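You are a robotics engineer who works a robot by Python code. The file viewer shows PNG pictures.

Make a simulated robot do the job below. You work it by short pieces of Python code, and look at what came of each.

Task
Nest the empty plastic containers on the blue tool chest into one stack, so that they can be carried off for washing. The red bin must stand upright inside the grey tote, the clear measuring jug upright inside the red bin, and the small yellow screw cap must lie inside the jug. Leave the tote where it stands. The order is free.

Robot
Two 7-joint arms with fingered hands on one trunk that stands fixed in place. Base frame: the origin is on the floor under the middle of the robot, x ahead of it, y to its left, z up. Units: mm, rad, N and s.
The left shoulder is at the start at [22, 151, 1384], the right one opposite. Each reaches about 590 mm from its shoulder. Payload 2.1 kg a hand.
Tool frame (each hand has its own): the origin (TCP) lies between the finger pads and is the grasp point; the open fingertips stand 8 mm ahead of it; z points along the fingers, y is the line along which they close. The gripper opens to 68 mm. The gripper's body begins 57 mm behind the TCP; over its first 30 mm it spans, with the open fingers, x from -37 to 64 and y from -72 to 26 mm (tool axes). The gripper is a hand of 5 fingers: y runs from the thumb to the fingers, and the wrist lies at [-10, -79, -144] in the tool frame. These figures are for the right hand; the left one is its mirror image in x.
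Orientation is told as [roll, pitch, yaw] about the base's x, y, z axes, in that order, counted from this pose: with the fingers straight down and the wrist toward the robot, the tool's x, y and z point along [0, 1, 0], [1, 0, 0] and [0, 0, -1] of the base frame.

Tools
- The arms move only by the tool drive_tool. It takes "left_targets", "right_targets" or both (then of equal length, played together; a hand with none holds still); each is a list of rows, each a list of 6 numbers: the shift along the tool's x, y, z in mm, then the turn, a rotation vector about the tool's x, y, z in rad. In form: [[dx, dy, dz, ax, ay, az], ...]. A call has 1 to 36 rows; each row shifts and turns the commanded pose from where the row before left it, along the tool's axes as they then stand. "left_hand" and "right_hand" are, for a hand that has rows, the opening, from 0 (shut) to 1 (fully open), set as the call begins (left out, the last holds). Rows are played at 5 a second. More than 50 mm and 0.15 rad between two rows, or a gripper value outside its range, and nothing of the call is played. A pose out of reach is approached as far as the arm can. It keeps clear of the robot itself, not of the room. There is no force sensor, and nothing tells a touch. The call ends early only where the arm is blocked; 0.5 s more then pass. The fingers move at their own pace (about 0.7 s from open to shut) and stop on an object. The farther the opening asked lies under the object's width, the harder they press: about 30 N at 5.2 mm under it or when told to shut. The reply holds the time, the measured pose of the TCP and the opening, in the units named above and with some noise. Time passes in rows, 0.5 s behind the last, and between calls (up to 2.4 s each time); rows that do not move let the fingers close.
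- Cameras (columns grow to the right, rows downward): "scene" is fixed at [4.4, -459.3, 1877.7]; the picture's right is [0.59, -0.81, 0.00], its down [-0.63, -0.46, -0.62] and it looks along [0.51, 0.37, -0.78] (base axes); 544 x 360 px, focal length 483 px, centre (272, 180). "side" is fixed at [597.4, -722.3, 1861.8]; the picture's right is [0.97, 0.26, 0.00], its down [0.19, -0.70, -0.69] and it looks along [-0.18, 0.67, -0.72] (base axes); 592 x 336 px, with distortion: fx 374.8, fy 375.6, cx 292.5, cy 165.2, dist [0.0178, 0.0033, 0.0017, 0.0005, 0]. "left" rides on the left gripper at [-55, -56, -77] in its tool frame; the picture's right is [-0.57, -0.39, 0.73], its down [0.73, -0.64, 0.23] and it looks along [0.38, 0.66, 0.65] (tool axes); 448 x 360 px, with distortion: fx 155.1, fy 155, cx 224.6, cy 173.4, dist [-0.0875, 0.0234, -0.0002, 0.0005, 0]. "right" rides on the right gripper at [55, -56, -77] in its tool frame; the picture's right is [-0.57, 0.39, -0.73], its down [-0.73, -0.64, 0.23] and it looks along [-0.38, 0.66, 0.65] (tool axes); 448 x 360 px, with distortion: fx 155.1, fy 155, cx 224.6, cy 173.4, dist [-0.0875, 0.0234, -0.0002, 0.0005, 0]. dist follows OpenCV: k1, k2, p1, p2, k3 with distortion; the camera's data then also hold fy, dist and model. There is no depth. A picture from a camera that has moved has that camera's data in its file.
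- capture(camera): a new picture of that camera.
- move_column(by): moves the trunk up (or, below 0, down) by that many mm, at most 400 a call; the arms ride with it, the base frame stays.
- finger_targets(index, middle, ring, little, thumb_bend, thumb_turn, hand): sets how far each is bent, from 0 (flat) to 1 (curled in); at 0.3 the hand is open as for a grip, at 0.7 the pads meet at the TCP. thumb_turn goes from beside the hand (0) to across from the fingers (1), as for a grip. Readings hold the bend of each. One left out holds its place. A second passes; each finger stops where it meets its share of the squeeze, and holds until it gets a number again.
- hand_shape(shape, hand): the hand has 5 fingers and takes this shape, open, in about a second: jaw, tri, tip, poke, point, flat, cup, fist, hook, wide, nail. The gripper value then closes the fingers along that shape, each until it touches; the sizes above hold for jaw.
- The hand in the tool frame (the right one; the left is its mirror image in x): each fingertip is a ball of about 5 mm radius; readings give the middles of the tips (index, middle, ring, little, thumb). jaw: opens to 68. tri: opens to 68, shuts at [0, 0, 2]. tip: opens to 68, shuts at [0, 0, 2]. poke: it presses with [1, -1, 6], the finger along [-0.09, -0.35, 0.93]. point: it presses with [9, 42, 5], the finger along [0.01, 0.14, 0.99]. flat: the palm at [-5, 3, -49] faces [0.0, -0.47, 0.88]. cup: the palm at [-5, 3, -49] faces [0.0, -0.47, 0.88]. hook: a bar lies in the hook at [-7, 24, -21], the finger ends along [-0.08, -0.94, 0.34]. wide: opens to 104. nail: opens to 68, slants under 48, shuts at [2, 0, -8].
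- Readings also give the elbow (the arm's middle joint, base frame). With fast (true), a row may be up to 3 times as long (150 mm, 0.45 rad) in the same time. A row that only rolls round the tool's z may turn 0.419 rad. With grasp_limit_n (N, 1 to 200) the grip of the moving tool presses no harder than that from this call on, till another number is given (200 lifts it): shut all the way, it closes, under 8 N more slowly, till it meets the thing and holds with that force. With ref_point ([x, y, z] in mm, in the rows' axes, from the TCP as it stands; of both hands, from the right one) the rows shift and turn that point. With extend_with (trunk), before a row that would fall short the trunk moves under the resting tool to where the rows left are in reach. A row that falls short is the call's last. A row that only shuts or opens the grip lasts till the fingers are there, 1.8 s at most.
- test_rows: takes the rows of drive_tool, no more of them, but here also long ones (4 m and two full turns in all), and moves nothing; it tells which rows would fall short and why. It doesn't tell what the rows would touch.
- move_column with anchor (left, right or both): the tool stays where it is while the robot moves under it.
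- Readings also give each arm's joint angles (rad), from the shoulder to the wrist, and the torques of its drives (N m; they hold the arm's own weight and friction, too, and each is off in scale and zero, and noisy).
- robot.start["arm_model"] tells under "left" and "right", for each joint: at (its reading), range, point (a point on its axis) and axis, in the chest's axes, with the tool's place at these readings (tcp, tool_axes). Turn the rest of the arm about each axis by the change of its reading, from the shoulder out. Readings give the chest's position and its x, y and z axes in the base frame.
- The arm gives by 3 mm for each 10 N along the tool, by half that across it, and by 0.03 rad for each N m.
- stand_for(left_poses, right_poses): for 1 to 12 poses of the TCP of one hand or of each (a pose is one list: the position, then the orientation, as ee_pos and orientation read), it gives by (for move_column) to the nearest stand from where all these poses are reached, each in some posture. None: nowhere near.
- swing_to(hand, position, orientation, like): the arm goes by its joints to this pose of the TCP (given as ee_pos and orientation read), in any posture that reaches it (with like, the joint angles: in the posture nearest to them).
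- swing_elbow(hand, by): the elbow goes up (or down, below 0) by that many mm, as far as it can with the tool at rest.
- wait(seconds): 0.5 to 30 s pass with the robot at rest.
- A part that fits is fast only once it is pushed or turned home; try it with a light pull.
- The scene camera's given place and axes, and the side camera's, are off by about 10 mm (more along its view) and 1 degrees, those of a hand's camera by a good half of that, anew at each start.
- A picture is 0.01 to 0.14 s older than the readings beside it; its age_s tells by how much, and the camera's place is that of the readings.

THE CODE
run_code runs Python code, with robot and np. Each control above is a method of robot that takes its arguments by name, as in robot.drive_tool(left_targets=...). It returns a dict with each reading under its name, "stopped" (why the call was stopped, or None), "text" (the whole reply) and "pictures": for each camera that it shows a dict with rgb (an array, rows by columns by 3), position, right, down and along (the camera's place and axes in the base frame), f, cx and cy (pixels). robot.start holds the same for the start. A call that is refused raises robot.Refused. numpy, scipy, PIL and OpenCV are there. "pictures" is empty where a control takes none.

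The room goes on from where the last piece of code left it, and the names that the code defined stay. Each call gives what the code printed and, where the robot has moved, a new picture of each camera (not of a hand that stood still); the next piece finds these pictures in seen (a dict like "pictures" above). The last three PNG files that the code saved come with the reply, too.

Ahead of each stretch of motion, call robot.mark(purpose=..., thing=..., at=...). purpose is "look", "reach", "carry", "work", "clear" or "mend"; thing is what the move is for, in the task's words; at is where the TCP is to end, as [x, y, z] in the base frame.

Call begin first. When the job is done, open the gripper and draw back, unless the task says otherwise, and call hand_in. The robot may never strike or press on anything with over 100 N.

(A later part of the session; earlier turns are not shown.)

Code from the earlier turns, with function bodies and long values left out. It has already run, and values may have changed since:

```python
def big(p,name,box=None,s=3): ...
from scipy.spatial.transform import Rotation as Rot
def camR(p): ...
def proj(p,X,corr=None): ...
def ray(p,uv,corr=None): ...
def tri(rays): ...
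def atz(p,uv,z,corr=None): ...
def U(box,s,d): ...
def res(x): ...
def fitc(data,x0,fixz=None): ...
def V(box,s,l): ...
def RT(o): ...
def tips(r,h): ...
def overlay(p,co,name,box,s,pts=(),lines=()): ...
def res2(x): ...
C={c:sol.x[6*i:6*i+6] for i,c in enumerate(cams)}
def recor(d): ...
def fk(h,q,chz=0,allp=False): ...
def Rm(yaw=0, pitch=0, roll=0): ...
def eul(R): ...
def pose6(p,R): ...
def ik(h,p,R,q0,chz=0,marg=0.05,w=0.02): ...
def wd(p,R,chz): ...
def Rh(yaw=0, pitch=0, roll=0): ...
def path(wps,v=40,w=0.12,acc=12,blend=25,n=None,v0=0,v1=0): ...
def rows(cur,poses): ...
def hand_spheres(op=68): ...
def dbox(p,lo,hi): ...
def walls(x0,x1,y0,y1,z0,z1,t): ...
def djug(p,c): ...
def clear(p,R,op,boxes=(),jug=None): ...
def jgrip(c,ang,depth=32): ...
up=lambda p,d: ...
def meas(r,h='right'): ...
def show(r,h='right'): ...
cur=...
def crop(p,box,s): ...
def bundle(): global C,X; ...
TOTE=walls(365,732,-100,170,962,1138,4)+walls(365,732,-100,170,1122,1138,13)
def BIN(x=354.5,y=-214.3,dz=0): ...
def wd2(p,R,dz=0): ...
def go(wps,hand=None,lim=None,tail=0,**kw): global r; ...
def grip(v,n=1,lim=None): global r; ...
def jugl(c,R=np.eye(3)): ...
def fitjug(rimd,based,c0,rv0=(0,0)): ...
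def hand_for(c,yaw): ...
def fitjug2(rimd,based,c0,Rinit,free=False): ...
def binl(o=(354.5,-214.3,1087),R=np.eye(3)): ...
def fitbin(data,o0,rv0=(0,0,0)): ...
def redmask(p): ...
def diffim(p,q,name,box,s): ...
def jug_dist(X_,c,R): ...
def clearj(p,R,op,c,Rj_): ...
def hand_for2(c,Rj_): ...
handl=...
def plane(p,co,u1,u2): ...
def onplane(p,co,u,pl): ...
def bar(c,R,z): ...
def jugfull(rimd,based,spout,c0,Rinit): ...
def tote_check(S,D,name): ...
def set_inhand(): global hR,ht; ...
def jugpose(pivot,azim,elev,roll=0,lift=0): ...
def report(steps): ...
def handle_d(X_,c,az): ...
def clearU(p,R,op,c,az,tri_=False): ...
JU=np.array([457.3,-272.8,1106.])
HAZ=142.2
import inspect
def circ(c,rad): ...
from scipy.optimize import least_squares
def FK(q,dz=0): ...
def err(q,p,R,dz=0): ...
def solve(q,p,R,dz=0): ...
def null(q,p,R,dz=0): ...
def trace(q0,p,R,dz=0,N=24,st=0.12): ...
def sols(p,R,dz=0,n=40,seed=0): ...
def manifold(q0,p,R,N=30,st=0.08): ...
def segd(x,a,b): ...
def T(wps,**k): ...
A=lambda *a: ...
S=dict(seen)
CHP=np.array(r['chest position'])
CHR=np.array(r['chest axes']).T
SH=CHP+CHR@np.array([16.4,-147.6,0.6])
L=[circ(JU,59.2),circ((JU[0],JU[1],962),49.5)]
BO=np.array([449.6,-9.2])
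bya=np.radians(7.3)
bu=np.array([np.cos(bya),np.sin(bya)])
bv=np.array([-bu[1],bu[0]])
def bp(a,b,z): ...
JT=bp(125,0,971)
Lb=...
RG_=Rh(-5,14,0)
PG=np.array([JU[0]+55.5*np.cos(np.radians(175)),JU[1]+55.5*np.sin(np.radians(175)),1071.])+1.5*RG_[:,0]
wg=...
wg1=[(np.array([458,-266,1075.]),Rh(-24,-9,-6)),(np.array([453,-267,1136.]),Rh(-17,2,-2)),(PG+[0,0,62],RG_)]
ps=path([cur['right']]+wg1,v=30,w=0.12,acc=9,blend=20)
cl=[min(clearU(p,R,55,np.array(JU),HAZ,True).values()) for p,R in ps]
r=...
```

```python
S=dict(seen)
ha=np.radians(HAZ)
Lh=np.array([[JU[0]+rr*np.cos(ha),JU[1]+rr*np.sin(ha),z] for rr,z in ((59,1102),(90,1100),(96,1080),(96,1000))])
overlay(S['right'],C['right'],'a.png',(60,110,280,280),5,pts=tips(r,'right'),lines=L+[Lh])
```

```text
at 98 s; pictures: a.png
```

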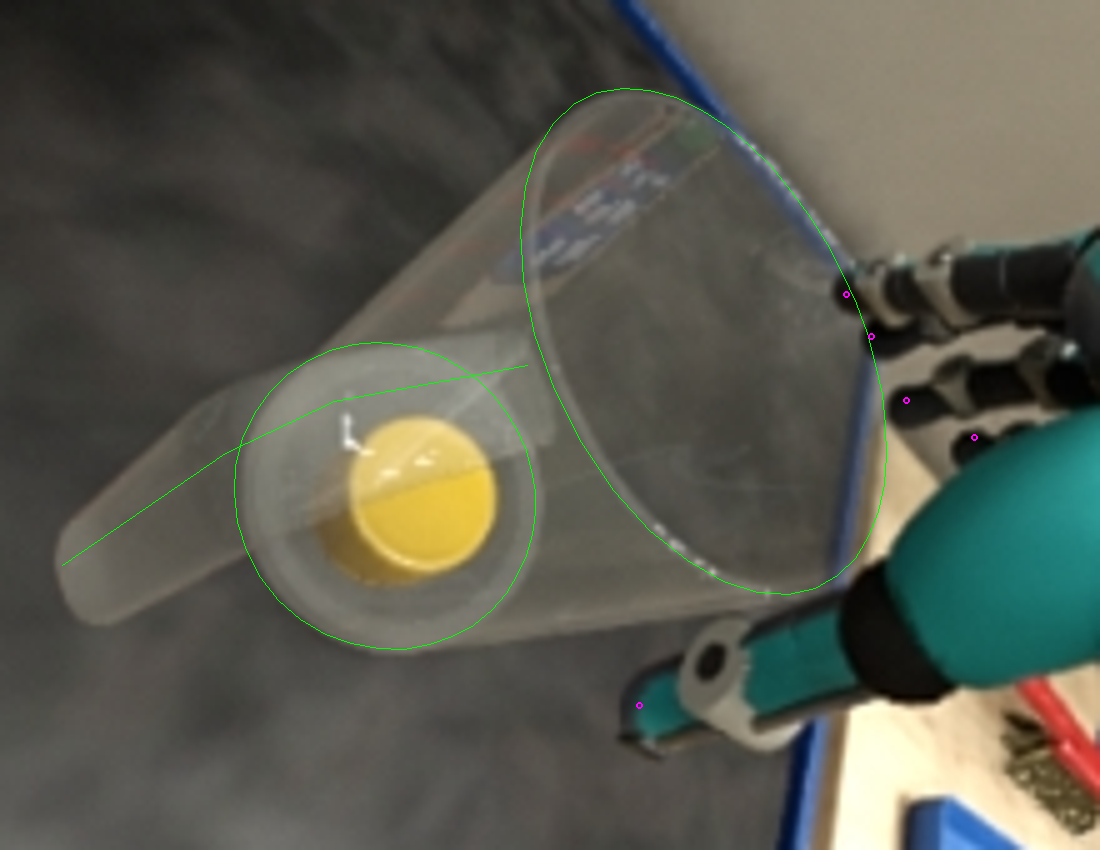

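```python
r1=go([(PG,RG_)],hand=0.82,lim=200,v=22,acc=8)
if r1:
    r=r1; show(r)
    if not r['stopped']:
        r=robot.finger_targets(index=0.73,middle=0.72,thumb_bend=0.80,hand='right'); show(r)
        r=robot.wait(seconds=0.8); show(r)
```

```text
6 rows
t 99.8 stopped None pos [402.4, -265.4, 1071.6] ori [  0.   -13.81  -5.16] open 56.3
 cmd [ 402.14 -266.47 1071.  ] [  0. -14.  -5.] q [0.466, 0.873, -0.138, 1.906, 0.641, -1.271, 0.442] elbow [113.8, -316.7, 1107.1] chest [13.6, 0.3, 1226.0]
 tips [[4.0, 32.9, 2.1], [-7.0, 31.8, 2.9], [-17.8, 33.4, -0.1], [-28.3, 33.5, -10.2], [0.4, -33.5, 2.7]] bend [0.37, 0.37, 0.37, 0.38, 0.36, 0.99] tau [3.67, 3.44, 2.01, 1.32, -0.09, 0.22, 0.04]
t 99.8 stopped None pos [402.4, -265.4, 1071.6] ori [  0.   -13.81  -5.16] open 56.3
 cmd [ 402.14 -266.47 1071.  ] [  0. -14.  -5.] q [0.466, 0.873, -0.138, 1.906, 0.641, -1.271, 0.442] elbow [113.8, -316.7, 1107.1] chest [13.6, 0.3, 1226.0]
 tips [[4.0, 32.9, 2.1], [-7.0, 31.8, 2.9], [-17.8, 33.4, -0.1], [-28.3, 33.5, -10.2], [0.4, -33.5, 2.7]] bend [0.37, 0.37, 0.37, 0.38, 0.36, 0.99] tau [3.67, 3.44, 2.01, 1.32, -0.09, 0.22, 0.04]
t 101.1 stopped None pos [402.4, -265.5, 1071.8] ori [  0.06 -13.75  -5.16] open 0.2
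 cmd [ 402.14 -266.47 1071.  ] [  0. -14.  -5.] q [0.466, 0.873, -0.138, 1.908, 0.641, -1.272, 0.44] elbow [113.8, -316.7, 1107.1] chest [13.7, 0.3, 1226.0]
 tips [[5.5, 7.3, 3.2], [-5.3, 1.8, 1.6], [-17.8, 33.4, -0.1], [-28.3, 33.5, -10.2], [8.3, 1.3, -0.9]] bend [0.67, 0.72, 0.37, 0.38, 0.77, 0.97] tau [4.12, 3.29, 1.98, 1.21, -0.1, 0.21, 0.05]
t 101.9 stopped None pos [402.4, -265.5, 1071.8] ori [  0.11 -13.69  -5.1 ] open 0.2
 cmd [ 402.14 -266.47 1071.  ] [  0. -14.  -5.] q [0.468, 0.873, -0.14, 1.906, 0.641, -1.272, 0.44] elbow [113.8, -316.7, 1107.1] chest [13.6, 0.4, 1226.0]
 tips [[5.5, 7.3, 3.2], [-6.9, -0.6, -0.5], [-17.8, 33.4, -0.1], [-28.3, 33.5, -10.2], [8.3, 1.3, -0.9]] bend [0.67, 0.73, 0.37, 0.38, 0.77, 0.97] tau [4.03, 3.12, 2.08, 1.31, -0.15, 0.33, 0.03]
at 102 s; pictures: scene, right, side
```

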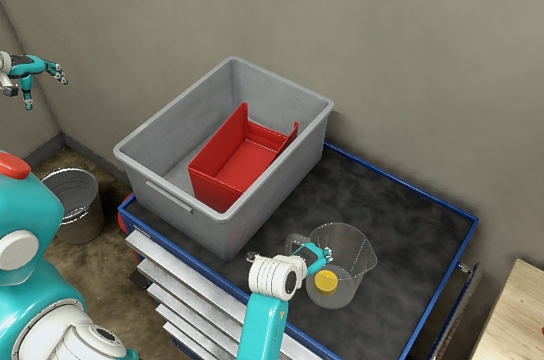

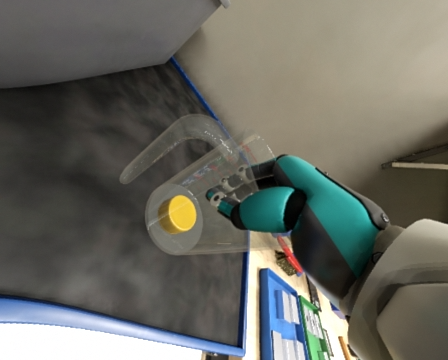

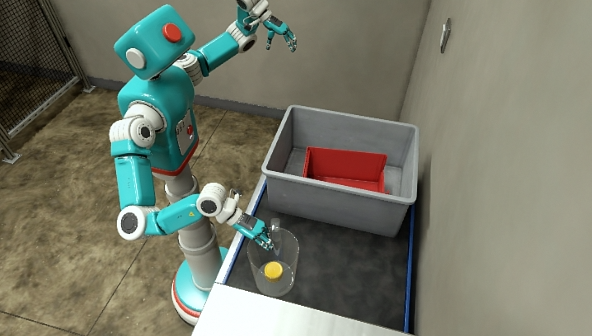

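```python
S=dict(seen)
overlay(S['right'],C['right'],'a.png',(100,100,320,270),5,pts=tips(r,'right'))
big(S['scene'],'b.png',(250,200,400,330),6)
big(S['side'],'c.png',(215,195,325,305),7)
```

```text
at 102 s; pictures: a.png, b.png, c.png
```

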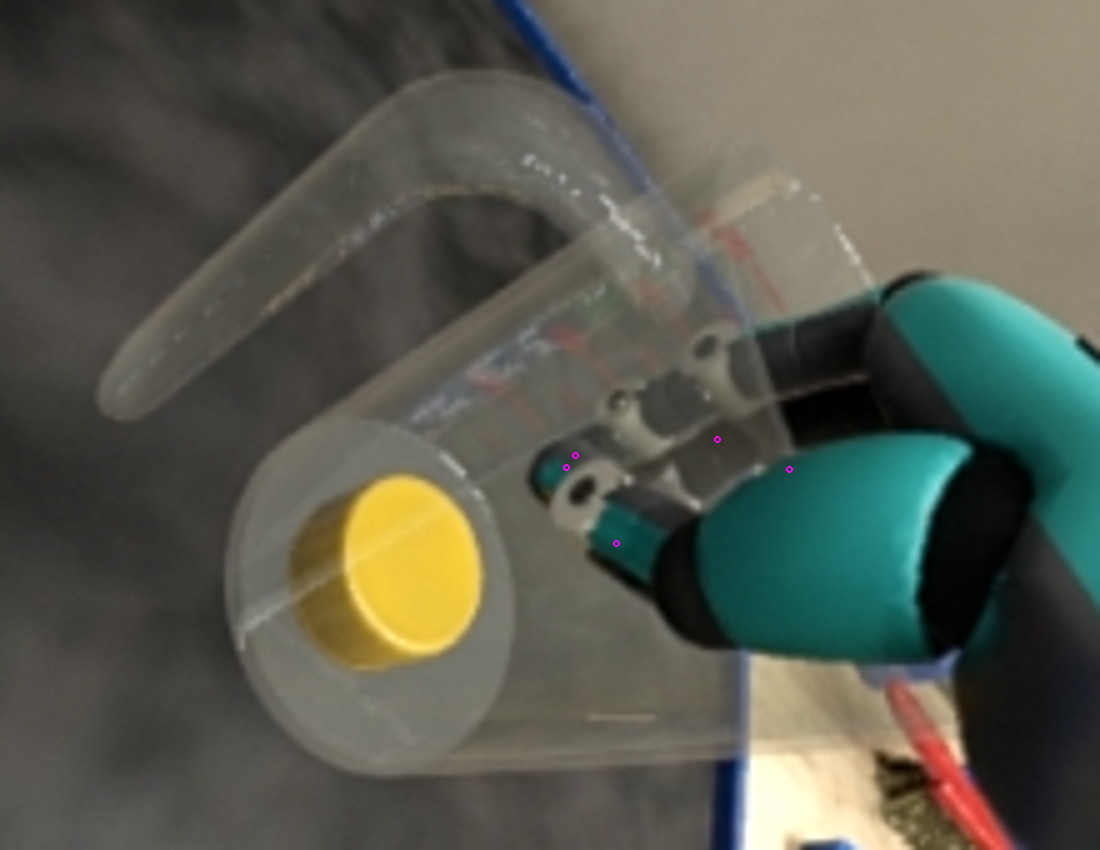

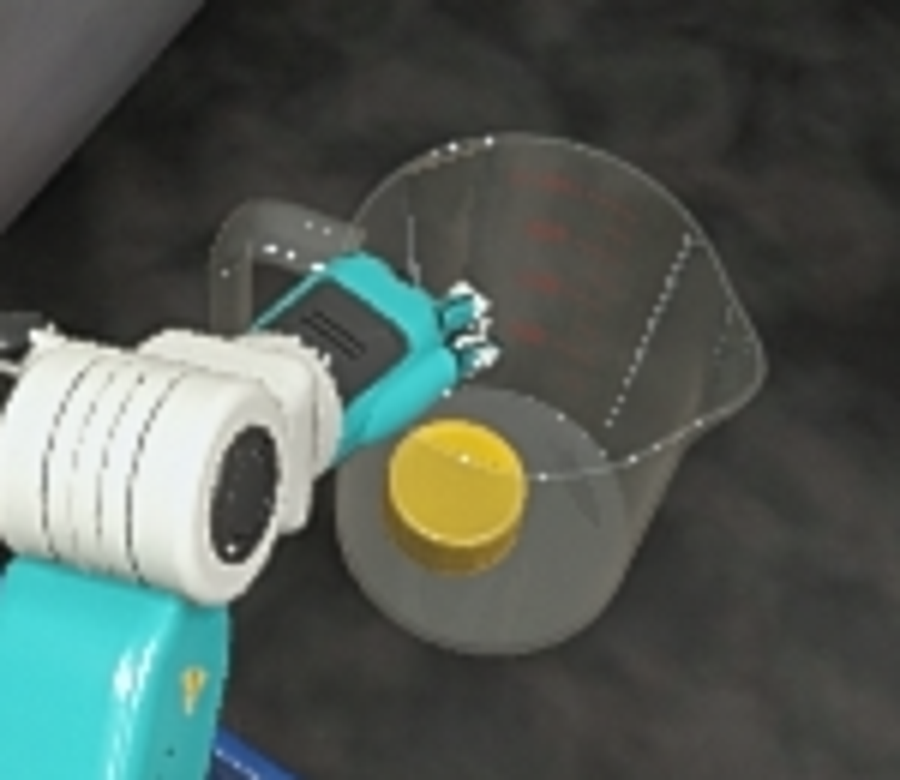

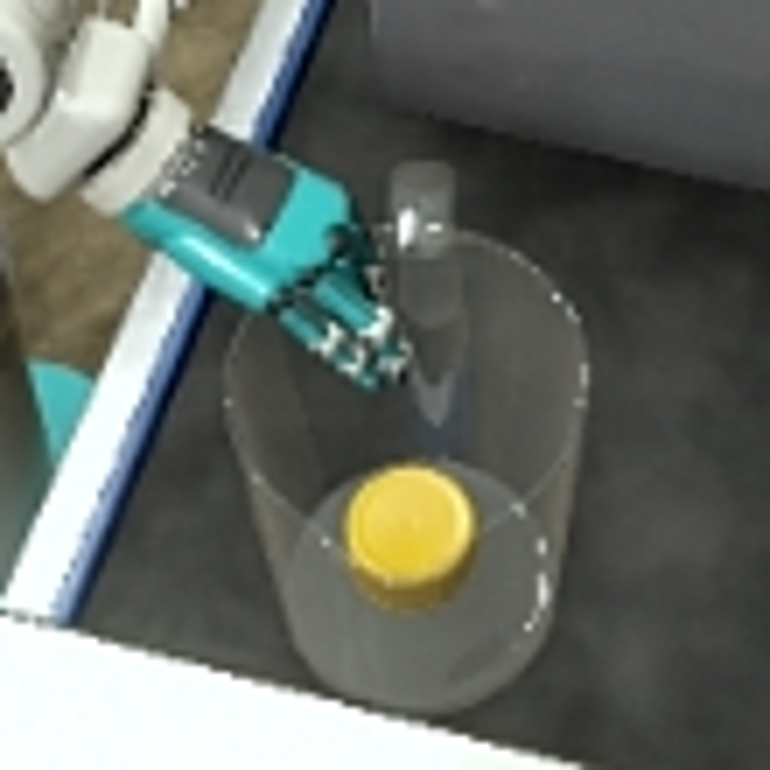

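```python
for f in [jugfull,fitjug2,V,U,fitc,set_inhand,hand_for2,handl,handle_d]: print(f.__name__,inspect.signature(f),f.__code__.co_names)
Vs=lambda pts:V((250,200,400,330),6,pts); Vd=lambda pts:V((215,195,325,305),7,pts); Vr=lambda pts:V((100,100,320,270),5,pts)
rim=[('scene',Vs([(357,218),(390,178),(440,148),(490,137),(540,134),(600,153),(650,190),(541,478),(590,472),(465,458),(410,425)])),
     ('side',Vd([(226,370),(228,402),(250,470),(326,541),(542,540),(580,440),(586,370),(575,318),(556,296),(510,252),(470,232)])),
     ('right',Vr([(712,215),(750,330),(790,445),(795,185),(835,232),(868,275)]))]
base=[('scene',Vs([(338,510),(350,565),(400,622),(480,653),(550,645),(605,600),(627,530),(605,455),(560,412),(500,390)])),
      ('side',Vd([(290,600),(320,670),(380,707),(430,713),(500,690),(545,630),(553,580),(520,505),(450,463)])),
      ('right',Vr([(226,580),(240,510),(290,440),(350,418),(420,432),(480,495),(512,600),(495,700),(440,765),(380,776),(310,750),(250,670)]))]
def rad_at(z): return 59.2+z*9.7/144
def fit3(rim,base,c0,S):
    tt=np.linspace(0,2*np.pi,360)
    def res(x):
        R=Rot.from_rotvec([x[3],x[4],0]).as_matrix(); o=[]
        for dat,z,rr in ((rim,0,59.2),(base,-144,49.5)):
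            X=x[:3]+(R@np.c_[rr*np.cos(tt),rr*np.sin(tt),z+0*tt].T).T
            for cam,uv in dat:
                P=np.array([proj(S[cam],X_,C[cam]) for X_ in X]).reshape(-1,2) if False else np.array(proj(S[cam],X,C[cam])).reshape(-1,2)
                for u in np.array(uv): 
                    i=np.argmin(np.linalg.norm(P-u,axis=1)); t=P[(i+1)%359]-P[i-1]; t/=np.linalg.norm(t)
                    o.append((t[0]*(u-P[i])[1]-t[1]*(u-P[i])[0])*(0.6 if cam=='right' else 1))
        return np.array(o)
    s=least_squares(res,np.r_[c0,0,0],loss='soft_l1',x_scale=[1,1,1,.01,.01],diff_step=None)
    return s.x[:3],Rot.from_rotvec([s.x[3],s.x[4],0]).as_matrix(),np.sqrt(np.mean(s.fun**2))
c_,R_,e=fit3(rim,base,[447,-300,1106],S)
print(np.round(c_,1),np.round(R_[:,2],3),'tilt',np.degrees(np.arccos(R_[2,2])),e)
tt=np.linspace(0,2*np.pi,60)
def jl(c,R): return [c+(R@np.c_[rr*np.cos(tt),rr*np.sin(tt),z+0*tt].T).T for z,rr in ((0,59.2),(-144,49.5))]
print('base z range',jl(c_,R_)[1][:,2].min(),jl(c_,R_)[1][:,2].max())
overlay(S['right'],C['right'],'a.png',(100,100,320,270),5,pts=tips(r,'right'),lines=jl(c_,R_))
overlay(S['scene'],C['scene'],'b.png',(250,200,400,330),6,lines=jl(c_,R_))
overlay(S['side'],C['side'],'c.png',(215,195,325,305),7,lines=jl(c_,R_))
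```

```text
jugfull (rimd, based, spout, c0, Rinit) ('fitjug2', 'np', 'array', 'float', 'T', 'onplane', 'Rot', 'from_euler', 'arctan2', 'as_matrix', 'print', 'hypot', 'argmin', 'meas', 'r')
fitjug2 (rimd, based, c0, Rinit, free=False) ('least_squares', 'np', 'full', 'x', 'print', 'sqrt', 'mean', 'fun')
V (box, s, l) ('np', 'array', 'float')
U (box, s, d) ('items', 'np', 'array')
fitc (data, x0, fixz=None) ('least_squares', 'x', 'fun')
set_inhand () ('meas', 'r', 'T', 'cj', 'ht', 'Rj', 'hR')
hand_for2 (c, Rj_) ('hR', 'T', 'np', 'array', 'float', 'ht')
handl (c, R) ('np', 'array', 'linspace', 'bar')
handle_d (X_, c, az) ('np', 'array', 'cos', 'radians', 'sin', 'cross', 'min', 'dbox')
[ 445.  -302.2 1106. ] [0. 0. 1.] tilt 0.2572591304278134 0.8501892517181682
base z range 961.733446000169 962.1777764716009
at 102 s; pictures: a.png, b.png, c.png
```

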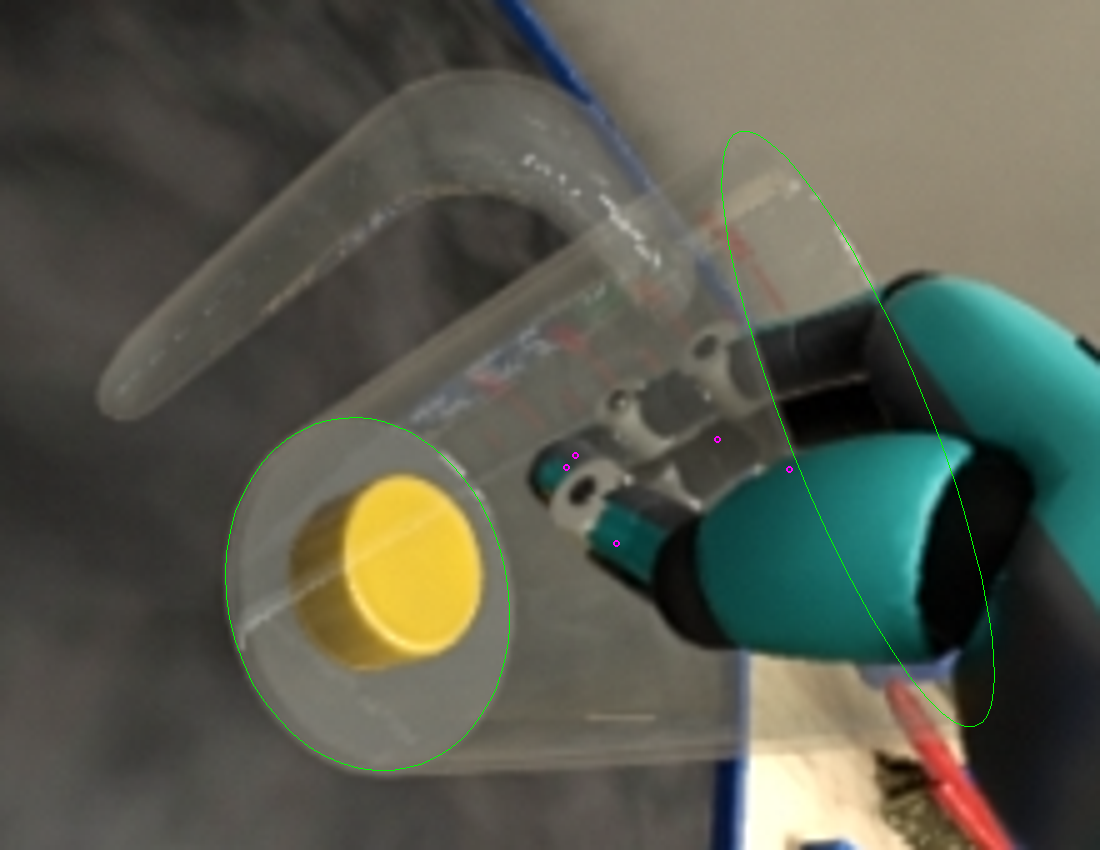

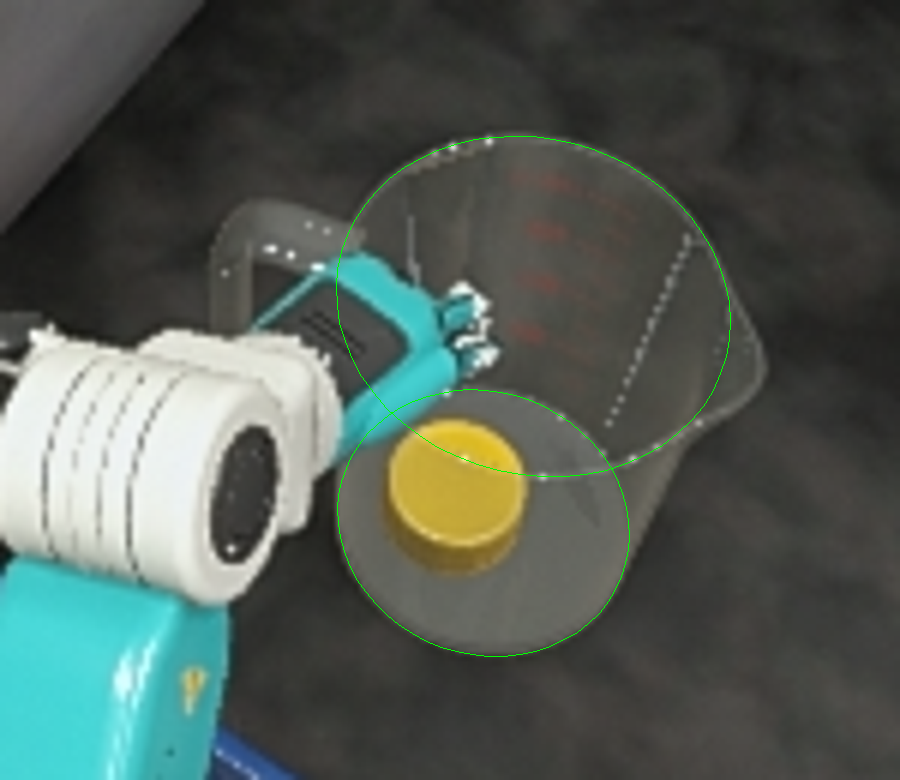

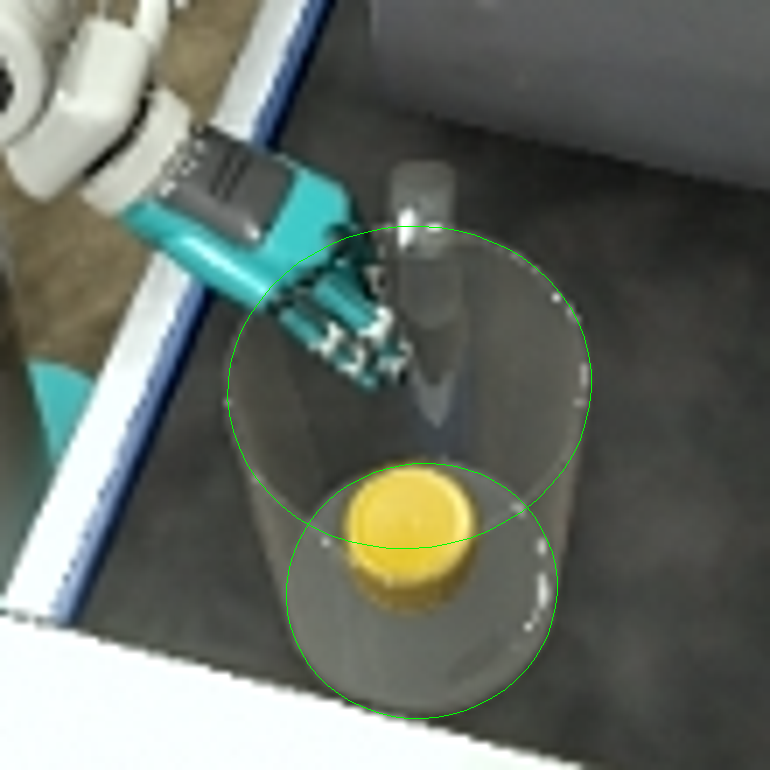

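```python
JU=np.array([445.0,-302.2,1106.])
sp=atz(S['scene'],Vs([(765,372)])[0],1106,C['scene']); print('spout',sp,np.degrees(np.arctan2(sp[1]-JU[1],sp[0]-JU[0])),np.hypot(*(sp[:2]-JU[:2])))
# handle centre line seen in side cam
for uv in [(422,165),(424,200),(425,230)]:
    for z in (1100,1090):
        X=atz(S['side'],Vd([uv])[0],z,C['side']); print(uv,z,np.round(np.degrees(np.arctan2(X[1]-JU[1],X[0]-JU[0])),1),np.hypot(*(X[:2]-JU[:2])).round(1))
tipX=tri([(S['right'],Vr([(118,400)])[0],C['right']),(S['side'],Vd([(432,312)])[0],C['side'])]) if False else None
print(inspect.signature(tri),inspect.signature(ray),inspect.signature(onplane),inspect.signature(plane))
def hit(cam,uv,az,off):
    o,d=ray(S[cam],uv,C[cam]); a=np.radians(az); n=np.array([-np.sin(a),np.cos(a),0]); e=np.array([np.cos(a),np.sin(a),0])
    t=((JU+off*n-o)@n)/(d@n); X=o+t*d; return round(float((X-JU)@e),1),round(float(X[2]-JU[2]),1)
outer=[(660,190),(600,125),(540,85),(470,70),(410,85),(360,120),(280,200),(190,285),(110,365),(98,400)]
inner=[(600,262),(560,225),(500,195),(440,190),(390,207),(330,255),(250,325),(150,405)]
for az in (106,108,110):
  for off in (-8,0,8):
    print(az,off,'outer',[hit('right',u,az,off) for u in Vr(outer)]); print('      inner',[hit('right',u,az,off) for u in Vr(inner)])
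```

```text
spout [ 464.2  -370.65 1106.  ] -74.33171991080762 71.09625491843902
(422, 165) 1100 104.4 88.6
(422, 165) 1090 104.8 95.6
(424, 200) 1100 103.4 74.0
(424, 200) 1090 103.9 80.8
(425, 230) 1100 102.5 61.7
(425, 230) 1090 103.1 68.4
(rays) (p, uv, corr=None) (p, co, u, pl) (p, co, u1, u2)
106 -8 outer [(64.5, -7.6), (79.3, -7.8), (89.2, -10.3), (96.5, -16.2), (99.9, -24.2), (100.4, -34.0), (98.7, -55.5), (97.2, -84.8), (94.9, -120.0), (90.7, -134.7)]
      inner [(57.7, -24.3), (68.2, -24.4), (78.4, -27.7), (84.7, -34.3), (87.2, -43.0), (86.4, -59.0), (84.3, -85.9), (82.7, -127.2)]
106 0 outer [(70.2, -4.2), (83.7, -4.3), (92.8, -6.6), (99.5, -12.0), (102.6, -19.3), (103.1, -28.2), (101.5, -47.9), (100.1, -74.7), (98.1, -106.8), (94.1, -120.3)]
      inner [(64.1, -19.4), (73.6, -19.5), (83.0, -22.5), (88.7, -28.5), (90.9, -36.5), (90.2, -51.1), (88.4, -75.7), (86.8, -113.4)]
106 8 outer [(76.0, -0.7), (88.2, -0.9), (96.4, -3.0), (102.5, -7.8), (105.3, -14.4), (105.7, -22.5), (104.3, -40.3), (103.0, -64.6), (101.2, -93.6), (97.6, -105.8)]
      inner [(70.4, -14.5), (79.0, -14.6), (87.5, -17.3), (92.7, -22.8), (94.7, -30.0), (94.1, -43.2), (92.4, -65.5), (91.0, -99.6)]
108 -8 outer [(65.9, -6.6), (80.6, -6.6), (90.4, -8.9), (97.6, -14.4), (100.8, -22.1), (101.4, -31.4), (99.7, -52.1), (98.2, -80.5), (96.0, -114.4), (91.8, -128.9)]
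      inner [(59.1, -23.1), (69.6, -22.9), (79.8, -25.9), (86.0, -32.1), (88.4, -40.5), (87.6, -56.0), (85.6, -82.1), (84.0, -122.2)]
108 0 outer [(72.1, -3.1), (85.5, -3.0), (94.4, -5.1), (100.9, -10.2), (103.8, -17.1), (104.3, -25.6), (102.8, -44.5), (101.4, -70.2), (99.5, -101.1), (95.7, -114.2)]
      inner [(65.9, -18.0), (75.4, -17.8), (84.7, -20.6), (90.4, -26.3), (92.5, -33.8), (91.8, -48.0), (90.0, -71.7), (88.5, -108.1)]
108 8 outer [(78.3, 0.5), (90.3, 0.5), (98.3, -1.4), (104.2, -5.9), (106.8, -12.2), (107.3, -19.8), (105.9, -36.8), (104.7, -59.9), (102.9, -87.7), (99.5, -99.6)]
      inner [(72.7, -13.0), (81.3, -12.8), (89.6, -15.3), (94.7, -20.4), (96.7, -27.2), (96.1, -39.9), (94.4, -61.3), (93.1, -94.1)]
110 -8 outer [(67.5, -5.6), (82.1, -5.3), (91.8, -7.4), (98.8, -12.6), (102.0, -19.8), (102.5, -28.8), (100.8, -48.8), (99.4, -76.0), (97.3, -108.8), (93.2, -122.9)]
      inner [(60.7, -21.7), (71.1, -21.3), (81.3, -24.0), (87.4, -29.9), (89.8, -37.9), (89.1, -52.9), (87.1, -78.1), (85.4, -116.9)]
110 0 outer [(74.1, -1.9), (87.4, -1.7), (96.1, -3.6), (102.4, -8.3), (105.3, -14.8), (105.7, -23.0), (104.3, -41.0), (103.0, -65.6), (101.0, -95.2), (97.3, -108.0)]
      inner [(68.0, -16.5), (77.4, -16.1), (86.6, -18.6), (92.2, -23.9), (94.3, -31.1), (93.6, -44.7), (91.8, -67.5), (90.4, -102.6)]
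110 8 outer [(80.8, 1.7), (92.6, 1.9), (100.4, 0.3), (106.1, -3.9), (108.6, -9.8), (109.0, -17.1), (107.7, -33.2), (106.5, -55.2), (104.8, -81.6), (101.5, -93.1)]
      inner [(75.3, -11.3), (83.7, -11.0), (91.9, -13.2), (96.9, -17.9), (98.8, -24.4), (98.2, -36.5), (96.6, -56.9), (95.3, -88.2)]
at 102 s; pictures: none, as the robot has not moved
```

```python
HAZ=105.0
def hw(c,az,rr,dep,pit=0):
    a=np.radians(az); R=Rh(az-180,pit,0)
    return (np.array([c[0]+rr*np.cos(a),c[1]+rr*np.sin(a),c[2]-dep])+0.7*R[:,0],R)
PH2,RH2=hw(JU,HAZ,78.4,24)
ws=[(np.array([JU[0]+66*np.cos(np.radians(134)),JU[1]+66*np.sin(np.radians(134)),1080.]),Rh(-33,8,0)),
    (np.array([JU[0]+82*np.cos(np.radians(120)),JU[1]+82*np.sin(np.radians(120)),1086.]),Rh(-56,3,0)),(PH2,RH2)]
ps=path([cur['right']]+ws,v=20,w=0.14,acc=8,blend=15)
for p,R in ps: print(np.round(p),round(wd2(p,R)),clearU(p,R,68,JU,HAZ,False),clear(p,R,68,TOTE))
print(robot.test_rows(right_targets=rows(cur['right'],ps))['text'])
# later carry
JT=bp(120,0,1115)
PP,RP=hw(JT,195,78.4,24); print(PP,wd2(PP,RP),wd2(PP+[0,0,135],RP),clear(PP,RP,60,TOTE))
wl=[(PH2+[0,0,60],RH2),(np.array([420,-215,1290.]),Rh(-20,0,0)),(np.array([430,-30,1290.]),Rh(12,0,0)),(PP+[-8,0,140],RP),(PP,RP)]
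ps2=path([(PH2,RH2)]+wl,v=45,w=0.14,acc=12,blend=30); print(len(ps),len(ps2),[round(wd2(*a)) for a in ps2])
print(robot.test_rows(right_targets=rows(cur['right'],ps+ps2)[:36])['text'])
```

```text
[ 402. -266. 1072.] 286 {'finger': 5, 'thumb': 17, 'palm': 13, 'wriststack': 48, 'wrist': 88, 'camera': 68, 'stalk': 82} {'finger': 138, 'thumb': 131, 'palm': 127, 'wriststack': 127, 'wrist': 126, 'camera': 69, 'stalk': 79}
[ 402. -264. 1073.] 284 {'finger': 6, 'thumb': 19, 'palm': 14, 'wriststack': 50, 'wrist': 90, 'camera': 65, 'stalk': 79} {'finger': 137, 'thumb': 128, 'palm': 121, 'wriststack': 121, 'wrist': 118, 'camera': 61, 'stalk': 72}
[ 401. -261. 1075.] 282 {'finger': 7, 'thumb': 21, 'palm': 17, 'wriststack': 55, 'wrist': 94, 'camera': 61, 'stalk': 75} {'finger': 136, 'thumb': 122, 'palm': 112, 'wriststack': 111, 'wrist': 106, 'camera': 50, 'stalk': 61}
[ 400. -258. 1077.] 284 {'finger': 8, 'thumb': 24, 'palm': 20, 'wriststack': 59, 'wrist': 99, 'camera': 58, 'stalk': 72} {'finger': 135, 'thumb': 116, 'palm': 103, 'wriststack': 101, 'wrist': 94, 'camera': 42, 'stalk': 53}
[ 400. -254. 1080.] 287 {'finger': 9, 'thumb': 27, 'palm': 23, 'wriststack': 63, 'wrist': 101, 'camera': 57, 'stalk': 71} {'finger': 134, 'thumb': 110, 'palm': 95, 'wriststack': 91, 'wrist': 83, 'camera': 35, 'stalk': 47}
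[ 401. -248. 1082.] 294 {'finger': 7, 'thumb': 25, 'palm': 26, 'wriststack': 65, 'wrist': 99, 'camera': 58, 'stalk': 73} {'finger': 130, 'thumb': 103, 'palm': 86, 'wriststack': 80, 'wrist': 72, 'camera': 29, 'stalk': 42}
[ 402. -240. 1084.] 304 {'finger': 4, 'thumb': 19, 'palm': 29, 'wriststack': 63, 'wrist': 98, 'camera': 62, 'stalk': 77} {'finger': 126, 'thumb': 95, 'palm': 77, 'wriststack': 71, 'wrist': 63, 'camera': 25, 'stalk': 38}
[ 405. -233. 1085.] 315 {'finger': 1, 'thumb': 13, 'palm': 32, 'wriststack': 61, 'wrist': 98, 'camera': 65, 'stalk': 80} {'finger': 122, 'thumb': 87, 'palm': 71, 'wriststack': 64, 'wrist': 57, 'camera': 22, 'stalk': 36}
[ 411. -230. 1085.] 332 {'finger': 1, 'thumb': 5, 'palm': 31, 'wriststack': 58, 'wrist': 95, 'camera': 65, 'stalk': 80} {'finger': 122, 'thumb': 82, 'palm': 67, 'wriststack': 59, 'wrist': 54, 'camera': 23, 'stalk': 37}
[ 419. -228. 1083.] 349 {'finger': 0, 'thumb': 0, 'palm': 28, 'wriststack': 54, 'wrist': 92, 'camera': 66, 'stalk': 80} {'finger': 123, 'thumb': 80, 'palm': 64, 'wriststack': 56, 'wrist': 52, 'camera': 25, 'stalk': 39}
[ 424. -227. 1082.] 360 {'finger': 0, 'thumb': 0, 'palm': 27, 'wriststack': 53, 'wrist': 91, 'camera': 68, 'stalk': 82} {'finger': 123, 'thumb': 78, 'palm': 63, 'wriststack': 54, 'wrist': 52, 'camera': 27, 'stalk': 41}
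[ 425. -226. 1082.] 364 {'finger': 0, 'thumb': -1, 'palm': 26, 'wriststack': 53, 'wrist': 90, 'camera': 69, 'stalk': 83} {'finger': 123, 'thumb': 78, 'palm': 63, 'wriststack': 53, 'wrist': 51, 'camera': 28, 'stalk': 41}
every row is in reach
right fingertips at the last pose, as now bent (base frame): [[432.0, -232.0, 1079.0], [419.0, -228.0, 1082.0], [416.0, -263.0, 1082.0], [407.0, -265.0, 1092.0], [433.0, -225.0, 1083.0]]
[ 492.72  -13.57 1091.  ] 401.5424091368437 426.3456004805253 {'finger': 54, 'thumb': 72, 'palm': 52, 'wriststack': 54, 'wrist': 66, 'camera': 44, 'stalk': 58}
12 21 [365, 365, 367, 363, 359, 357, 358, 362, 368, 375, 375, 377, 382, 392, 405, 416, 410, 403, 401, 401, 402]
every row is in reach
right fingertips at the last pose, as now bent (base frame): [[498.0, -7.0, 1088.0], [494.0, -20.0, 1091.0], [529.0, -22.0, 1091.0], [532.0, -32.0, 1101.0], [491.0, -6.0, 1092.0]]
at 102 s; pictures: scene, side
```

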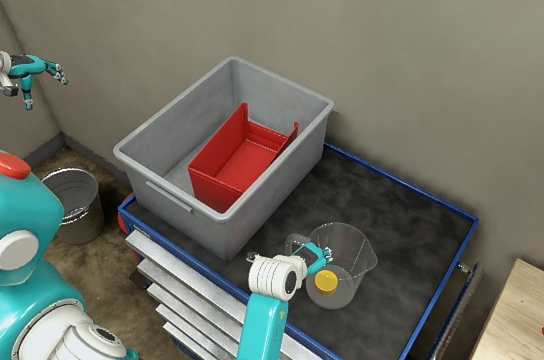

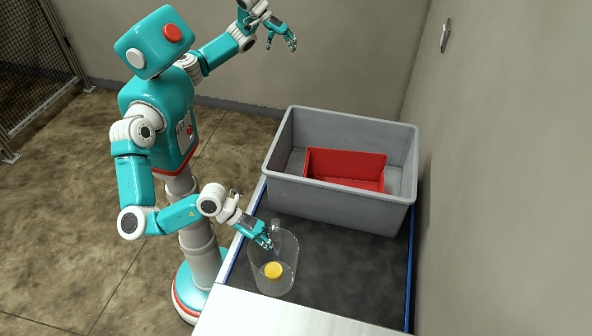

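```python
cl=[clearU(p,R,88,JU,HAZ,False) for p,R in ps]; print([(c['finger'],c['thumb']) for c in cl])
robot.mark(purpose='mend',thing='clear measuring jug',at=[float(v) for v in np.round(PH2)])
r=robot.finger_targets(index=0.24,middle=0.24,ring=0.14,little=0.08,thumb_bend=0.16,thumb_turn=1.0,hand='right'); show(r)
```

```text
[(7, 18), (8, 20), (9, 23), (11, 26), (11, 29), (11, 27), (8, 21), (7, 15), (6, 8), (6, 4), (5, 3), (5, 3)]
t 102.9 stopped None pos [402.5, -265.3, 1071.4] ori [  0.11 -13.69  -5.1 ] open 74.9
 cmd [ 402.14 -266.47 1071.  ] [  0. -14.  -5.] q [0.466, 0.873, -0.14, 1.906, 0.639, -1.272, 0.442] elbow [113.8, -316.7, 1107.1] chest [13.6, 0.4, 1226.0]
 tips [[4.2, 43.7, -0.4], [-7.3, 42.6, 2.9], [-18.6, 53.7, -5.5], [-33.4, 47.3, -19.8], [0.0, -45.9, -1.8]] bend [0.26, 0.26, 0.15, 0.07, 0.23, 0.96] tau [3.59, 2.92, 1.89, 1.2, -0.08, 0.24, 0.02]
at 103 s; pictures: scene, right, side
```

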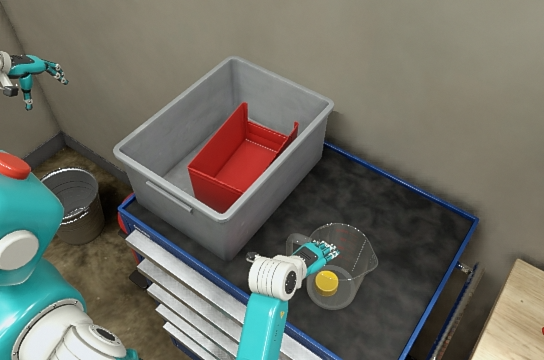

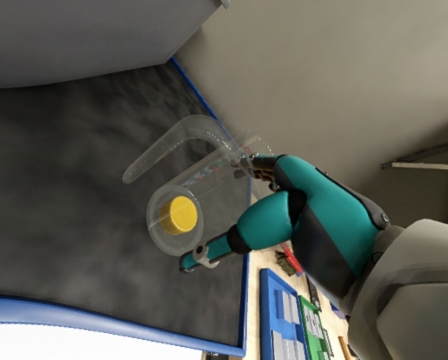

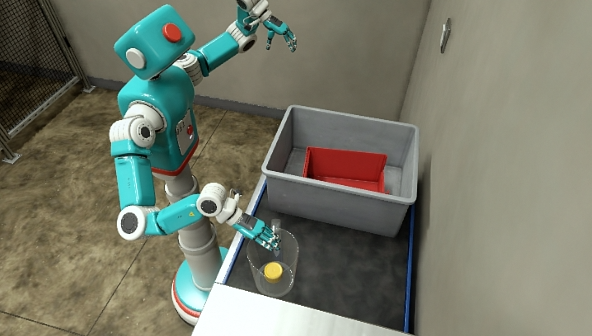

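```python
S=dict(seen)
PROF=[(59,-5),(72,-3.5),(84,-4),(93,-6.6),(99.5,-12),(102.6,-19),(103,-28),(101.5,-48),(100,-75),(97,-110)]
def hl(c,az,R=np.eye(3),offs=(0,)):
    a=np.radians(az); e=np.array([np.cos(a),np.sin(a),0]); n=np.array([-np.sin(a),np.cos(a),0])
    return [np.array([c+R@((rr-(5 if o else 0)*(z<-8))*e+o*n+[0,0,z-(5 if o else 0)*(z>-15)]) for rr,z in PROF]) for o in offs]
LL=jl(JU,np.eye(3))+hl(JU,HAZ,offs=(0,-11,11))
overlay(S['right'],C['right'],'a.png',(100,100,320,290),5,pts=tips(r,'right'),lines=LL)
overlay(S['scene'],C['scene'],'b.png',(250,200,400,330),6,lines=LL)
overlay(S['side'],C['side'],'c.png',(215,195,325,305),7,lines=LL)
```

```text
at 103 s; pictures: a.png, b.png, c.png
```

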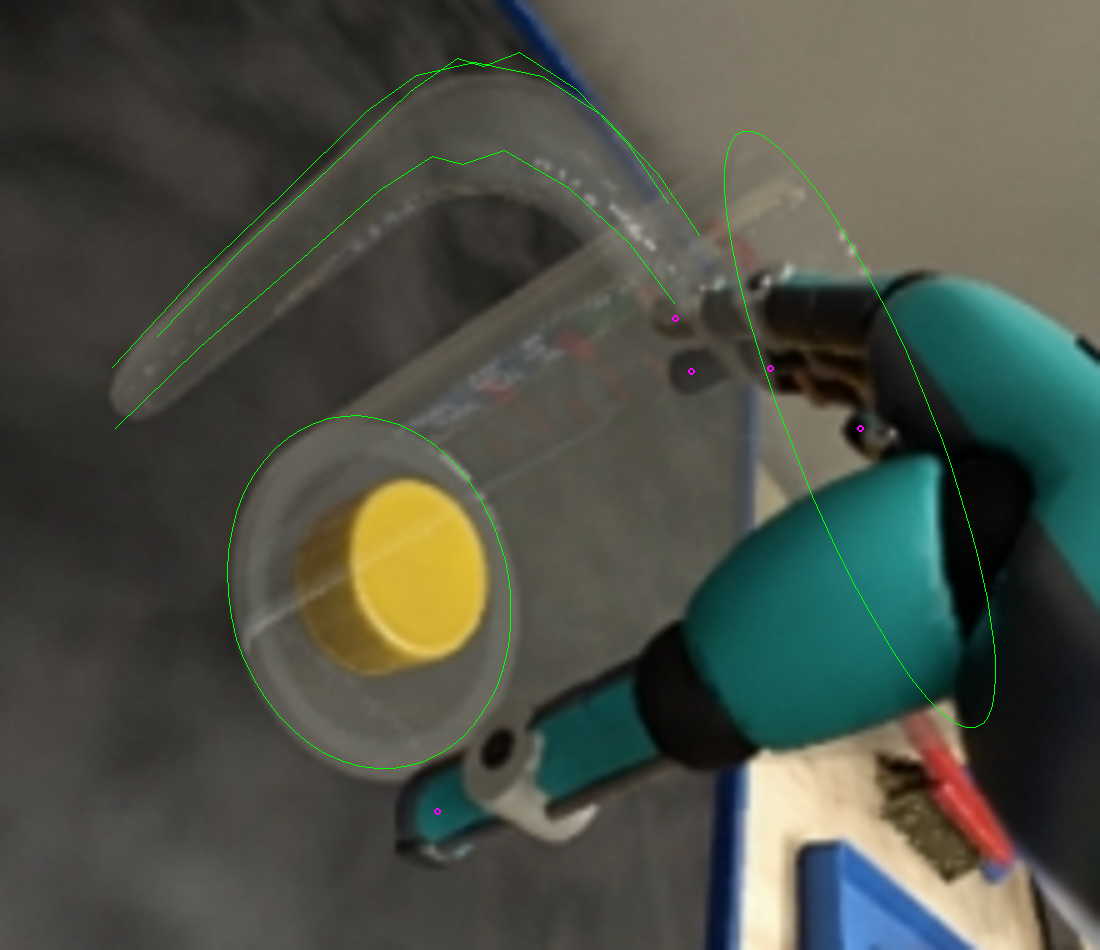

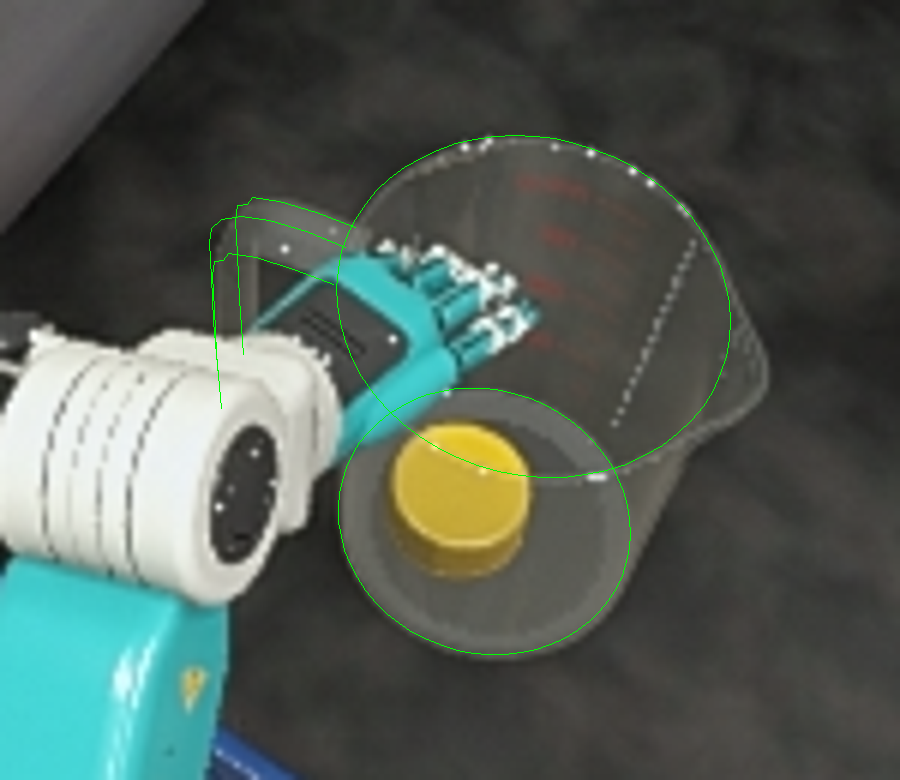

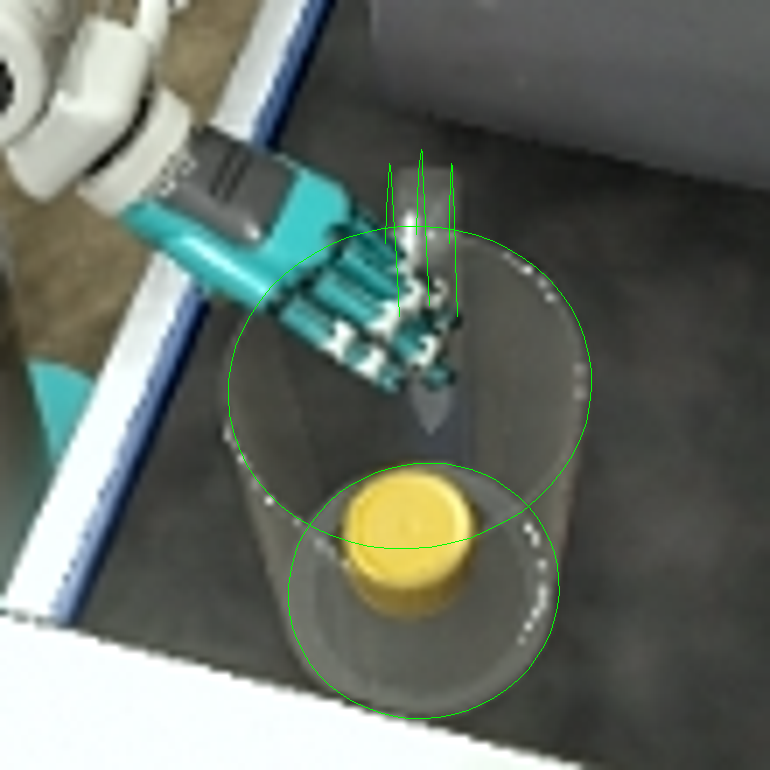

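```python
JU=np.array([444.5,-303.5,1106.]); HAZ=104.0
PH2,RH2=hw(JU,HAZ,77.5,25)
ws=[(np.array([JU[0]+66*np.cos(np.radians(134)),JU[1]+66*np.sin(np.radians(134)),1080.]),Rh(-33,8,0)),
    (np.array([JU[0]+80*np.cos(np.radians(119)),JU[1]+80*np.sin(np.radians(119)),1086.]),Rh(-57,3,0)),(PH2,RH2)]
r1=go(ws,lim=18,v=20,w=0.14,acc=8,blend=15)
if r1: r=r1; show(r)
```

```text
12 rows
t 105.7 stopped None pos [426.4, -227.4, 1079.6] ori [ -0.17  -0.23 -76.03] open 75.0
 cmd [ 426.43 -228.13 1081.  ] [  0.   0. -76.] q [1.278, 0.555, -0.993, 1.312, 0.504, -2.025, 1.689] elbow [218.7, -247.1, 1178.2] chest [14.3, 0.8, 1229.1]
 tips [[5.0, 42.9, -0.4], [-7.0, 45.5, 2.2], [-18.6, 53.7, -5.5], [-34.4, 47.1, -20.3], [0.9, -47.1, -2.4]] bend [0.25, 0.24, 0.15, 0.07, 0.14, 0.97] tau [6.71, 0.09, 1.99, 0.8, -0.26, -0.05, -0.03]
t 105.7 stopped None pos [426.4, -227.4, 1079.6] ori [ -0.17  -0.23 -76.03] open 75.0
 cmd [ 426.43 -228.13 1081.  ] [  0.   0. -76.] q [1.278, 0.555, -0.993, 1.312, 0.504, -2.025, 1.689] elbow [218.7, -247.1, 1178.2] chest [14.3, 0.8, 1229.1]
 tips [[5.0, 42.9, -0.4], [-7.0, 45.5, 2.2], [-18.6, 53.7, -5.5], [-34.4, 47.1, -20.3], [0.9, -47.1, -2.4]] bend [0.25, 0.24, 0.15, 0.07, 0.14, 0.97] tau [6.71, 0.09, 1.99, 0.8, -0.26, -0.05, -0.03]
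at 106 s; pictures: scene, right, side
```

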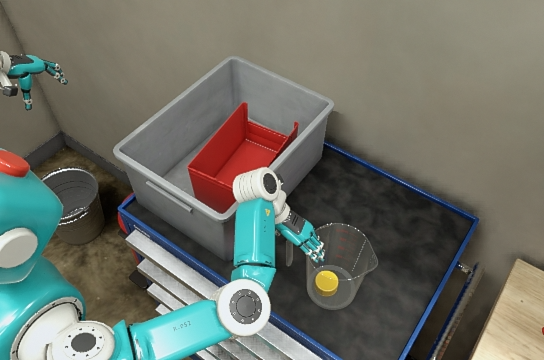

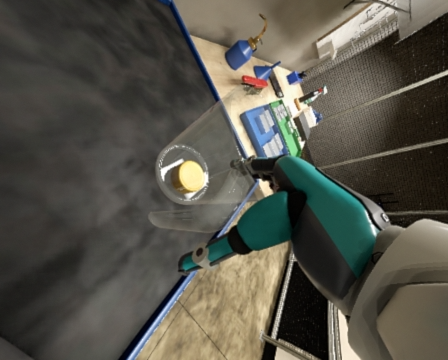

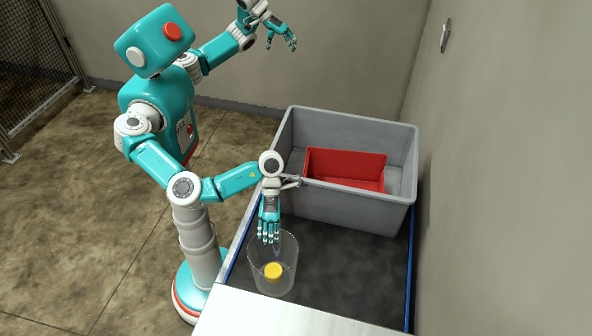

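```python
S=dict(seen)
LL=jl(JU,np.eye(3))+hl(JU,HAZ,offs=(0,-11,11))
overlay(S['right'],C['right'],'a.png',(130,90,310,290),5,pts=tips(r,'right'),lines=LL)
big(S['right'],'b.png',(130,90,310,290),5)
overlay(S['scene'],C['scene'],'c.png',(250,180,400,330),6,pts=tips(r,'right'),lines=LL)
```

```text
at 106 s; pictures: a.png, b.png, c.png
```

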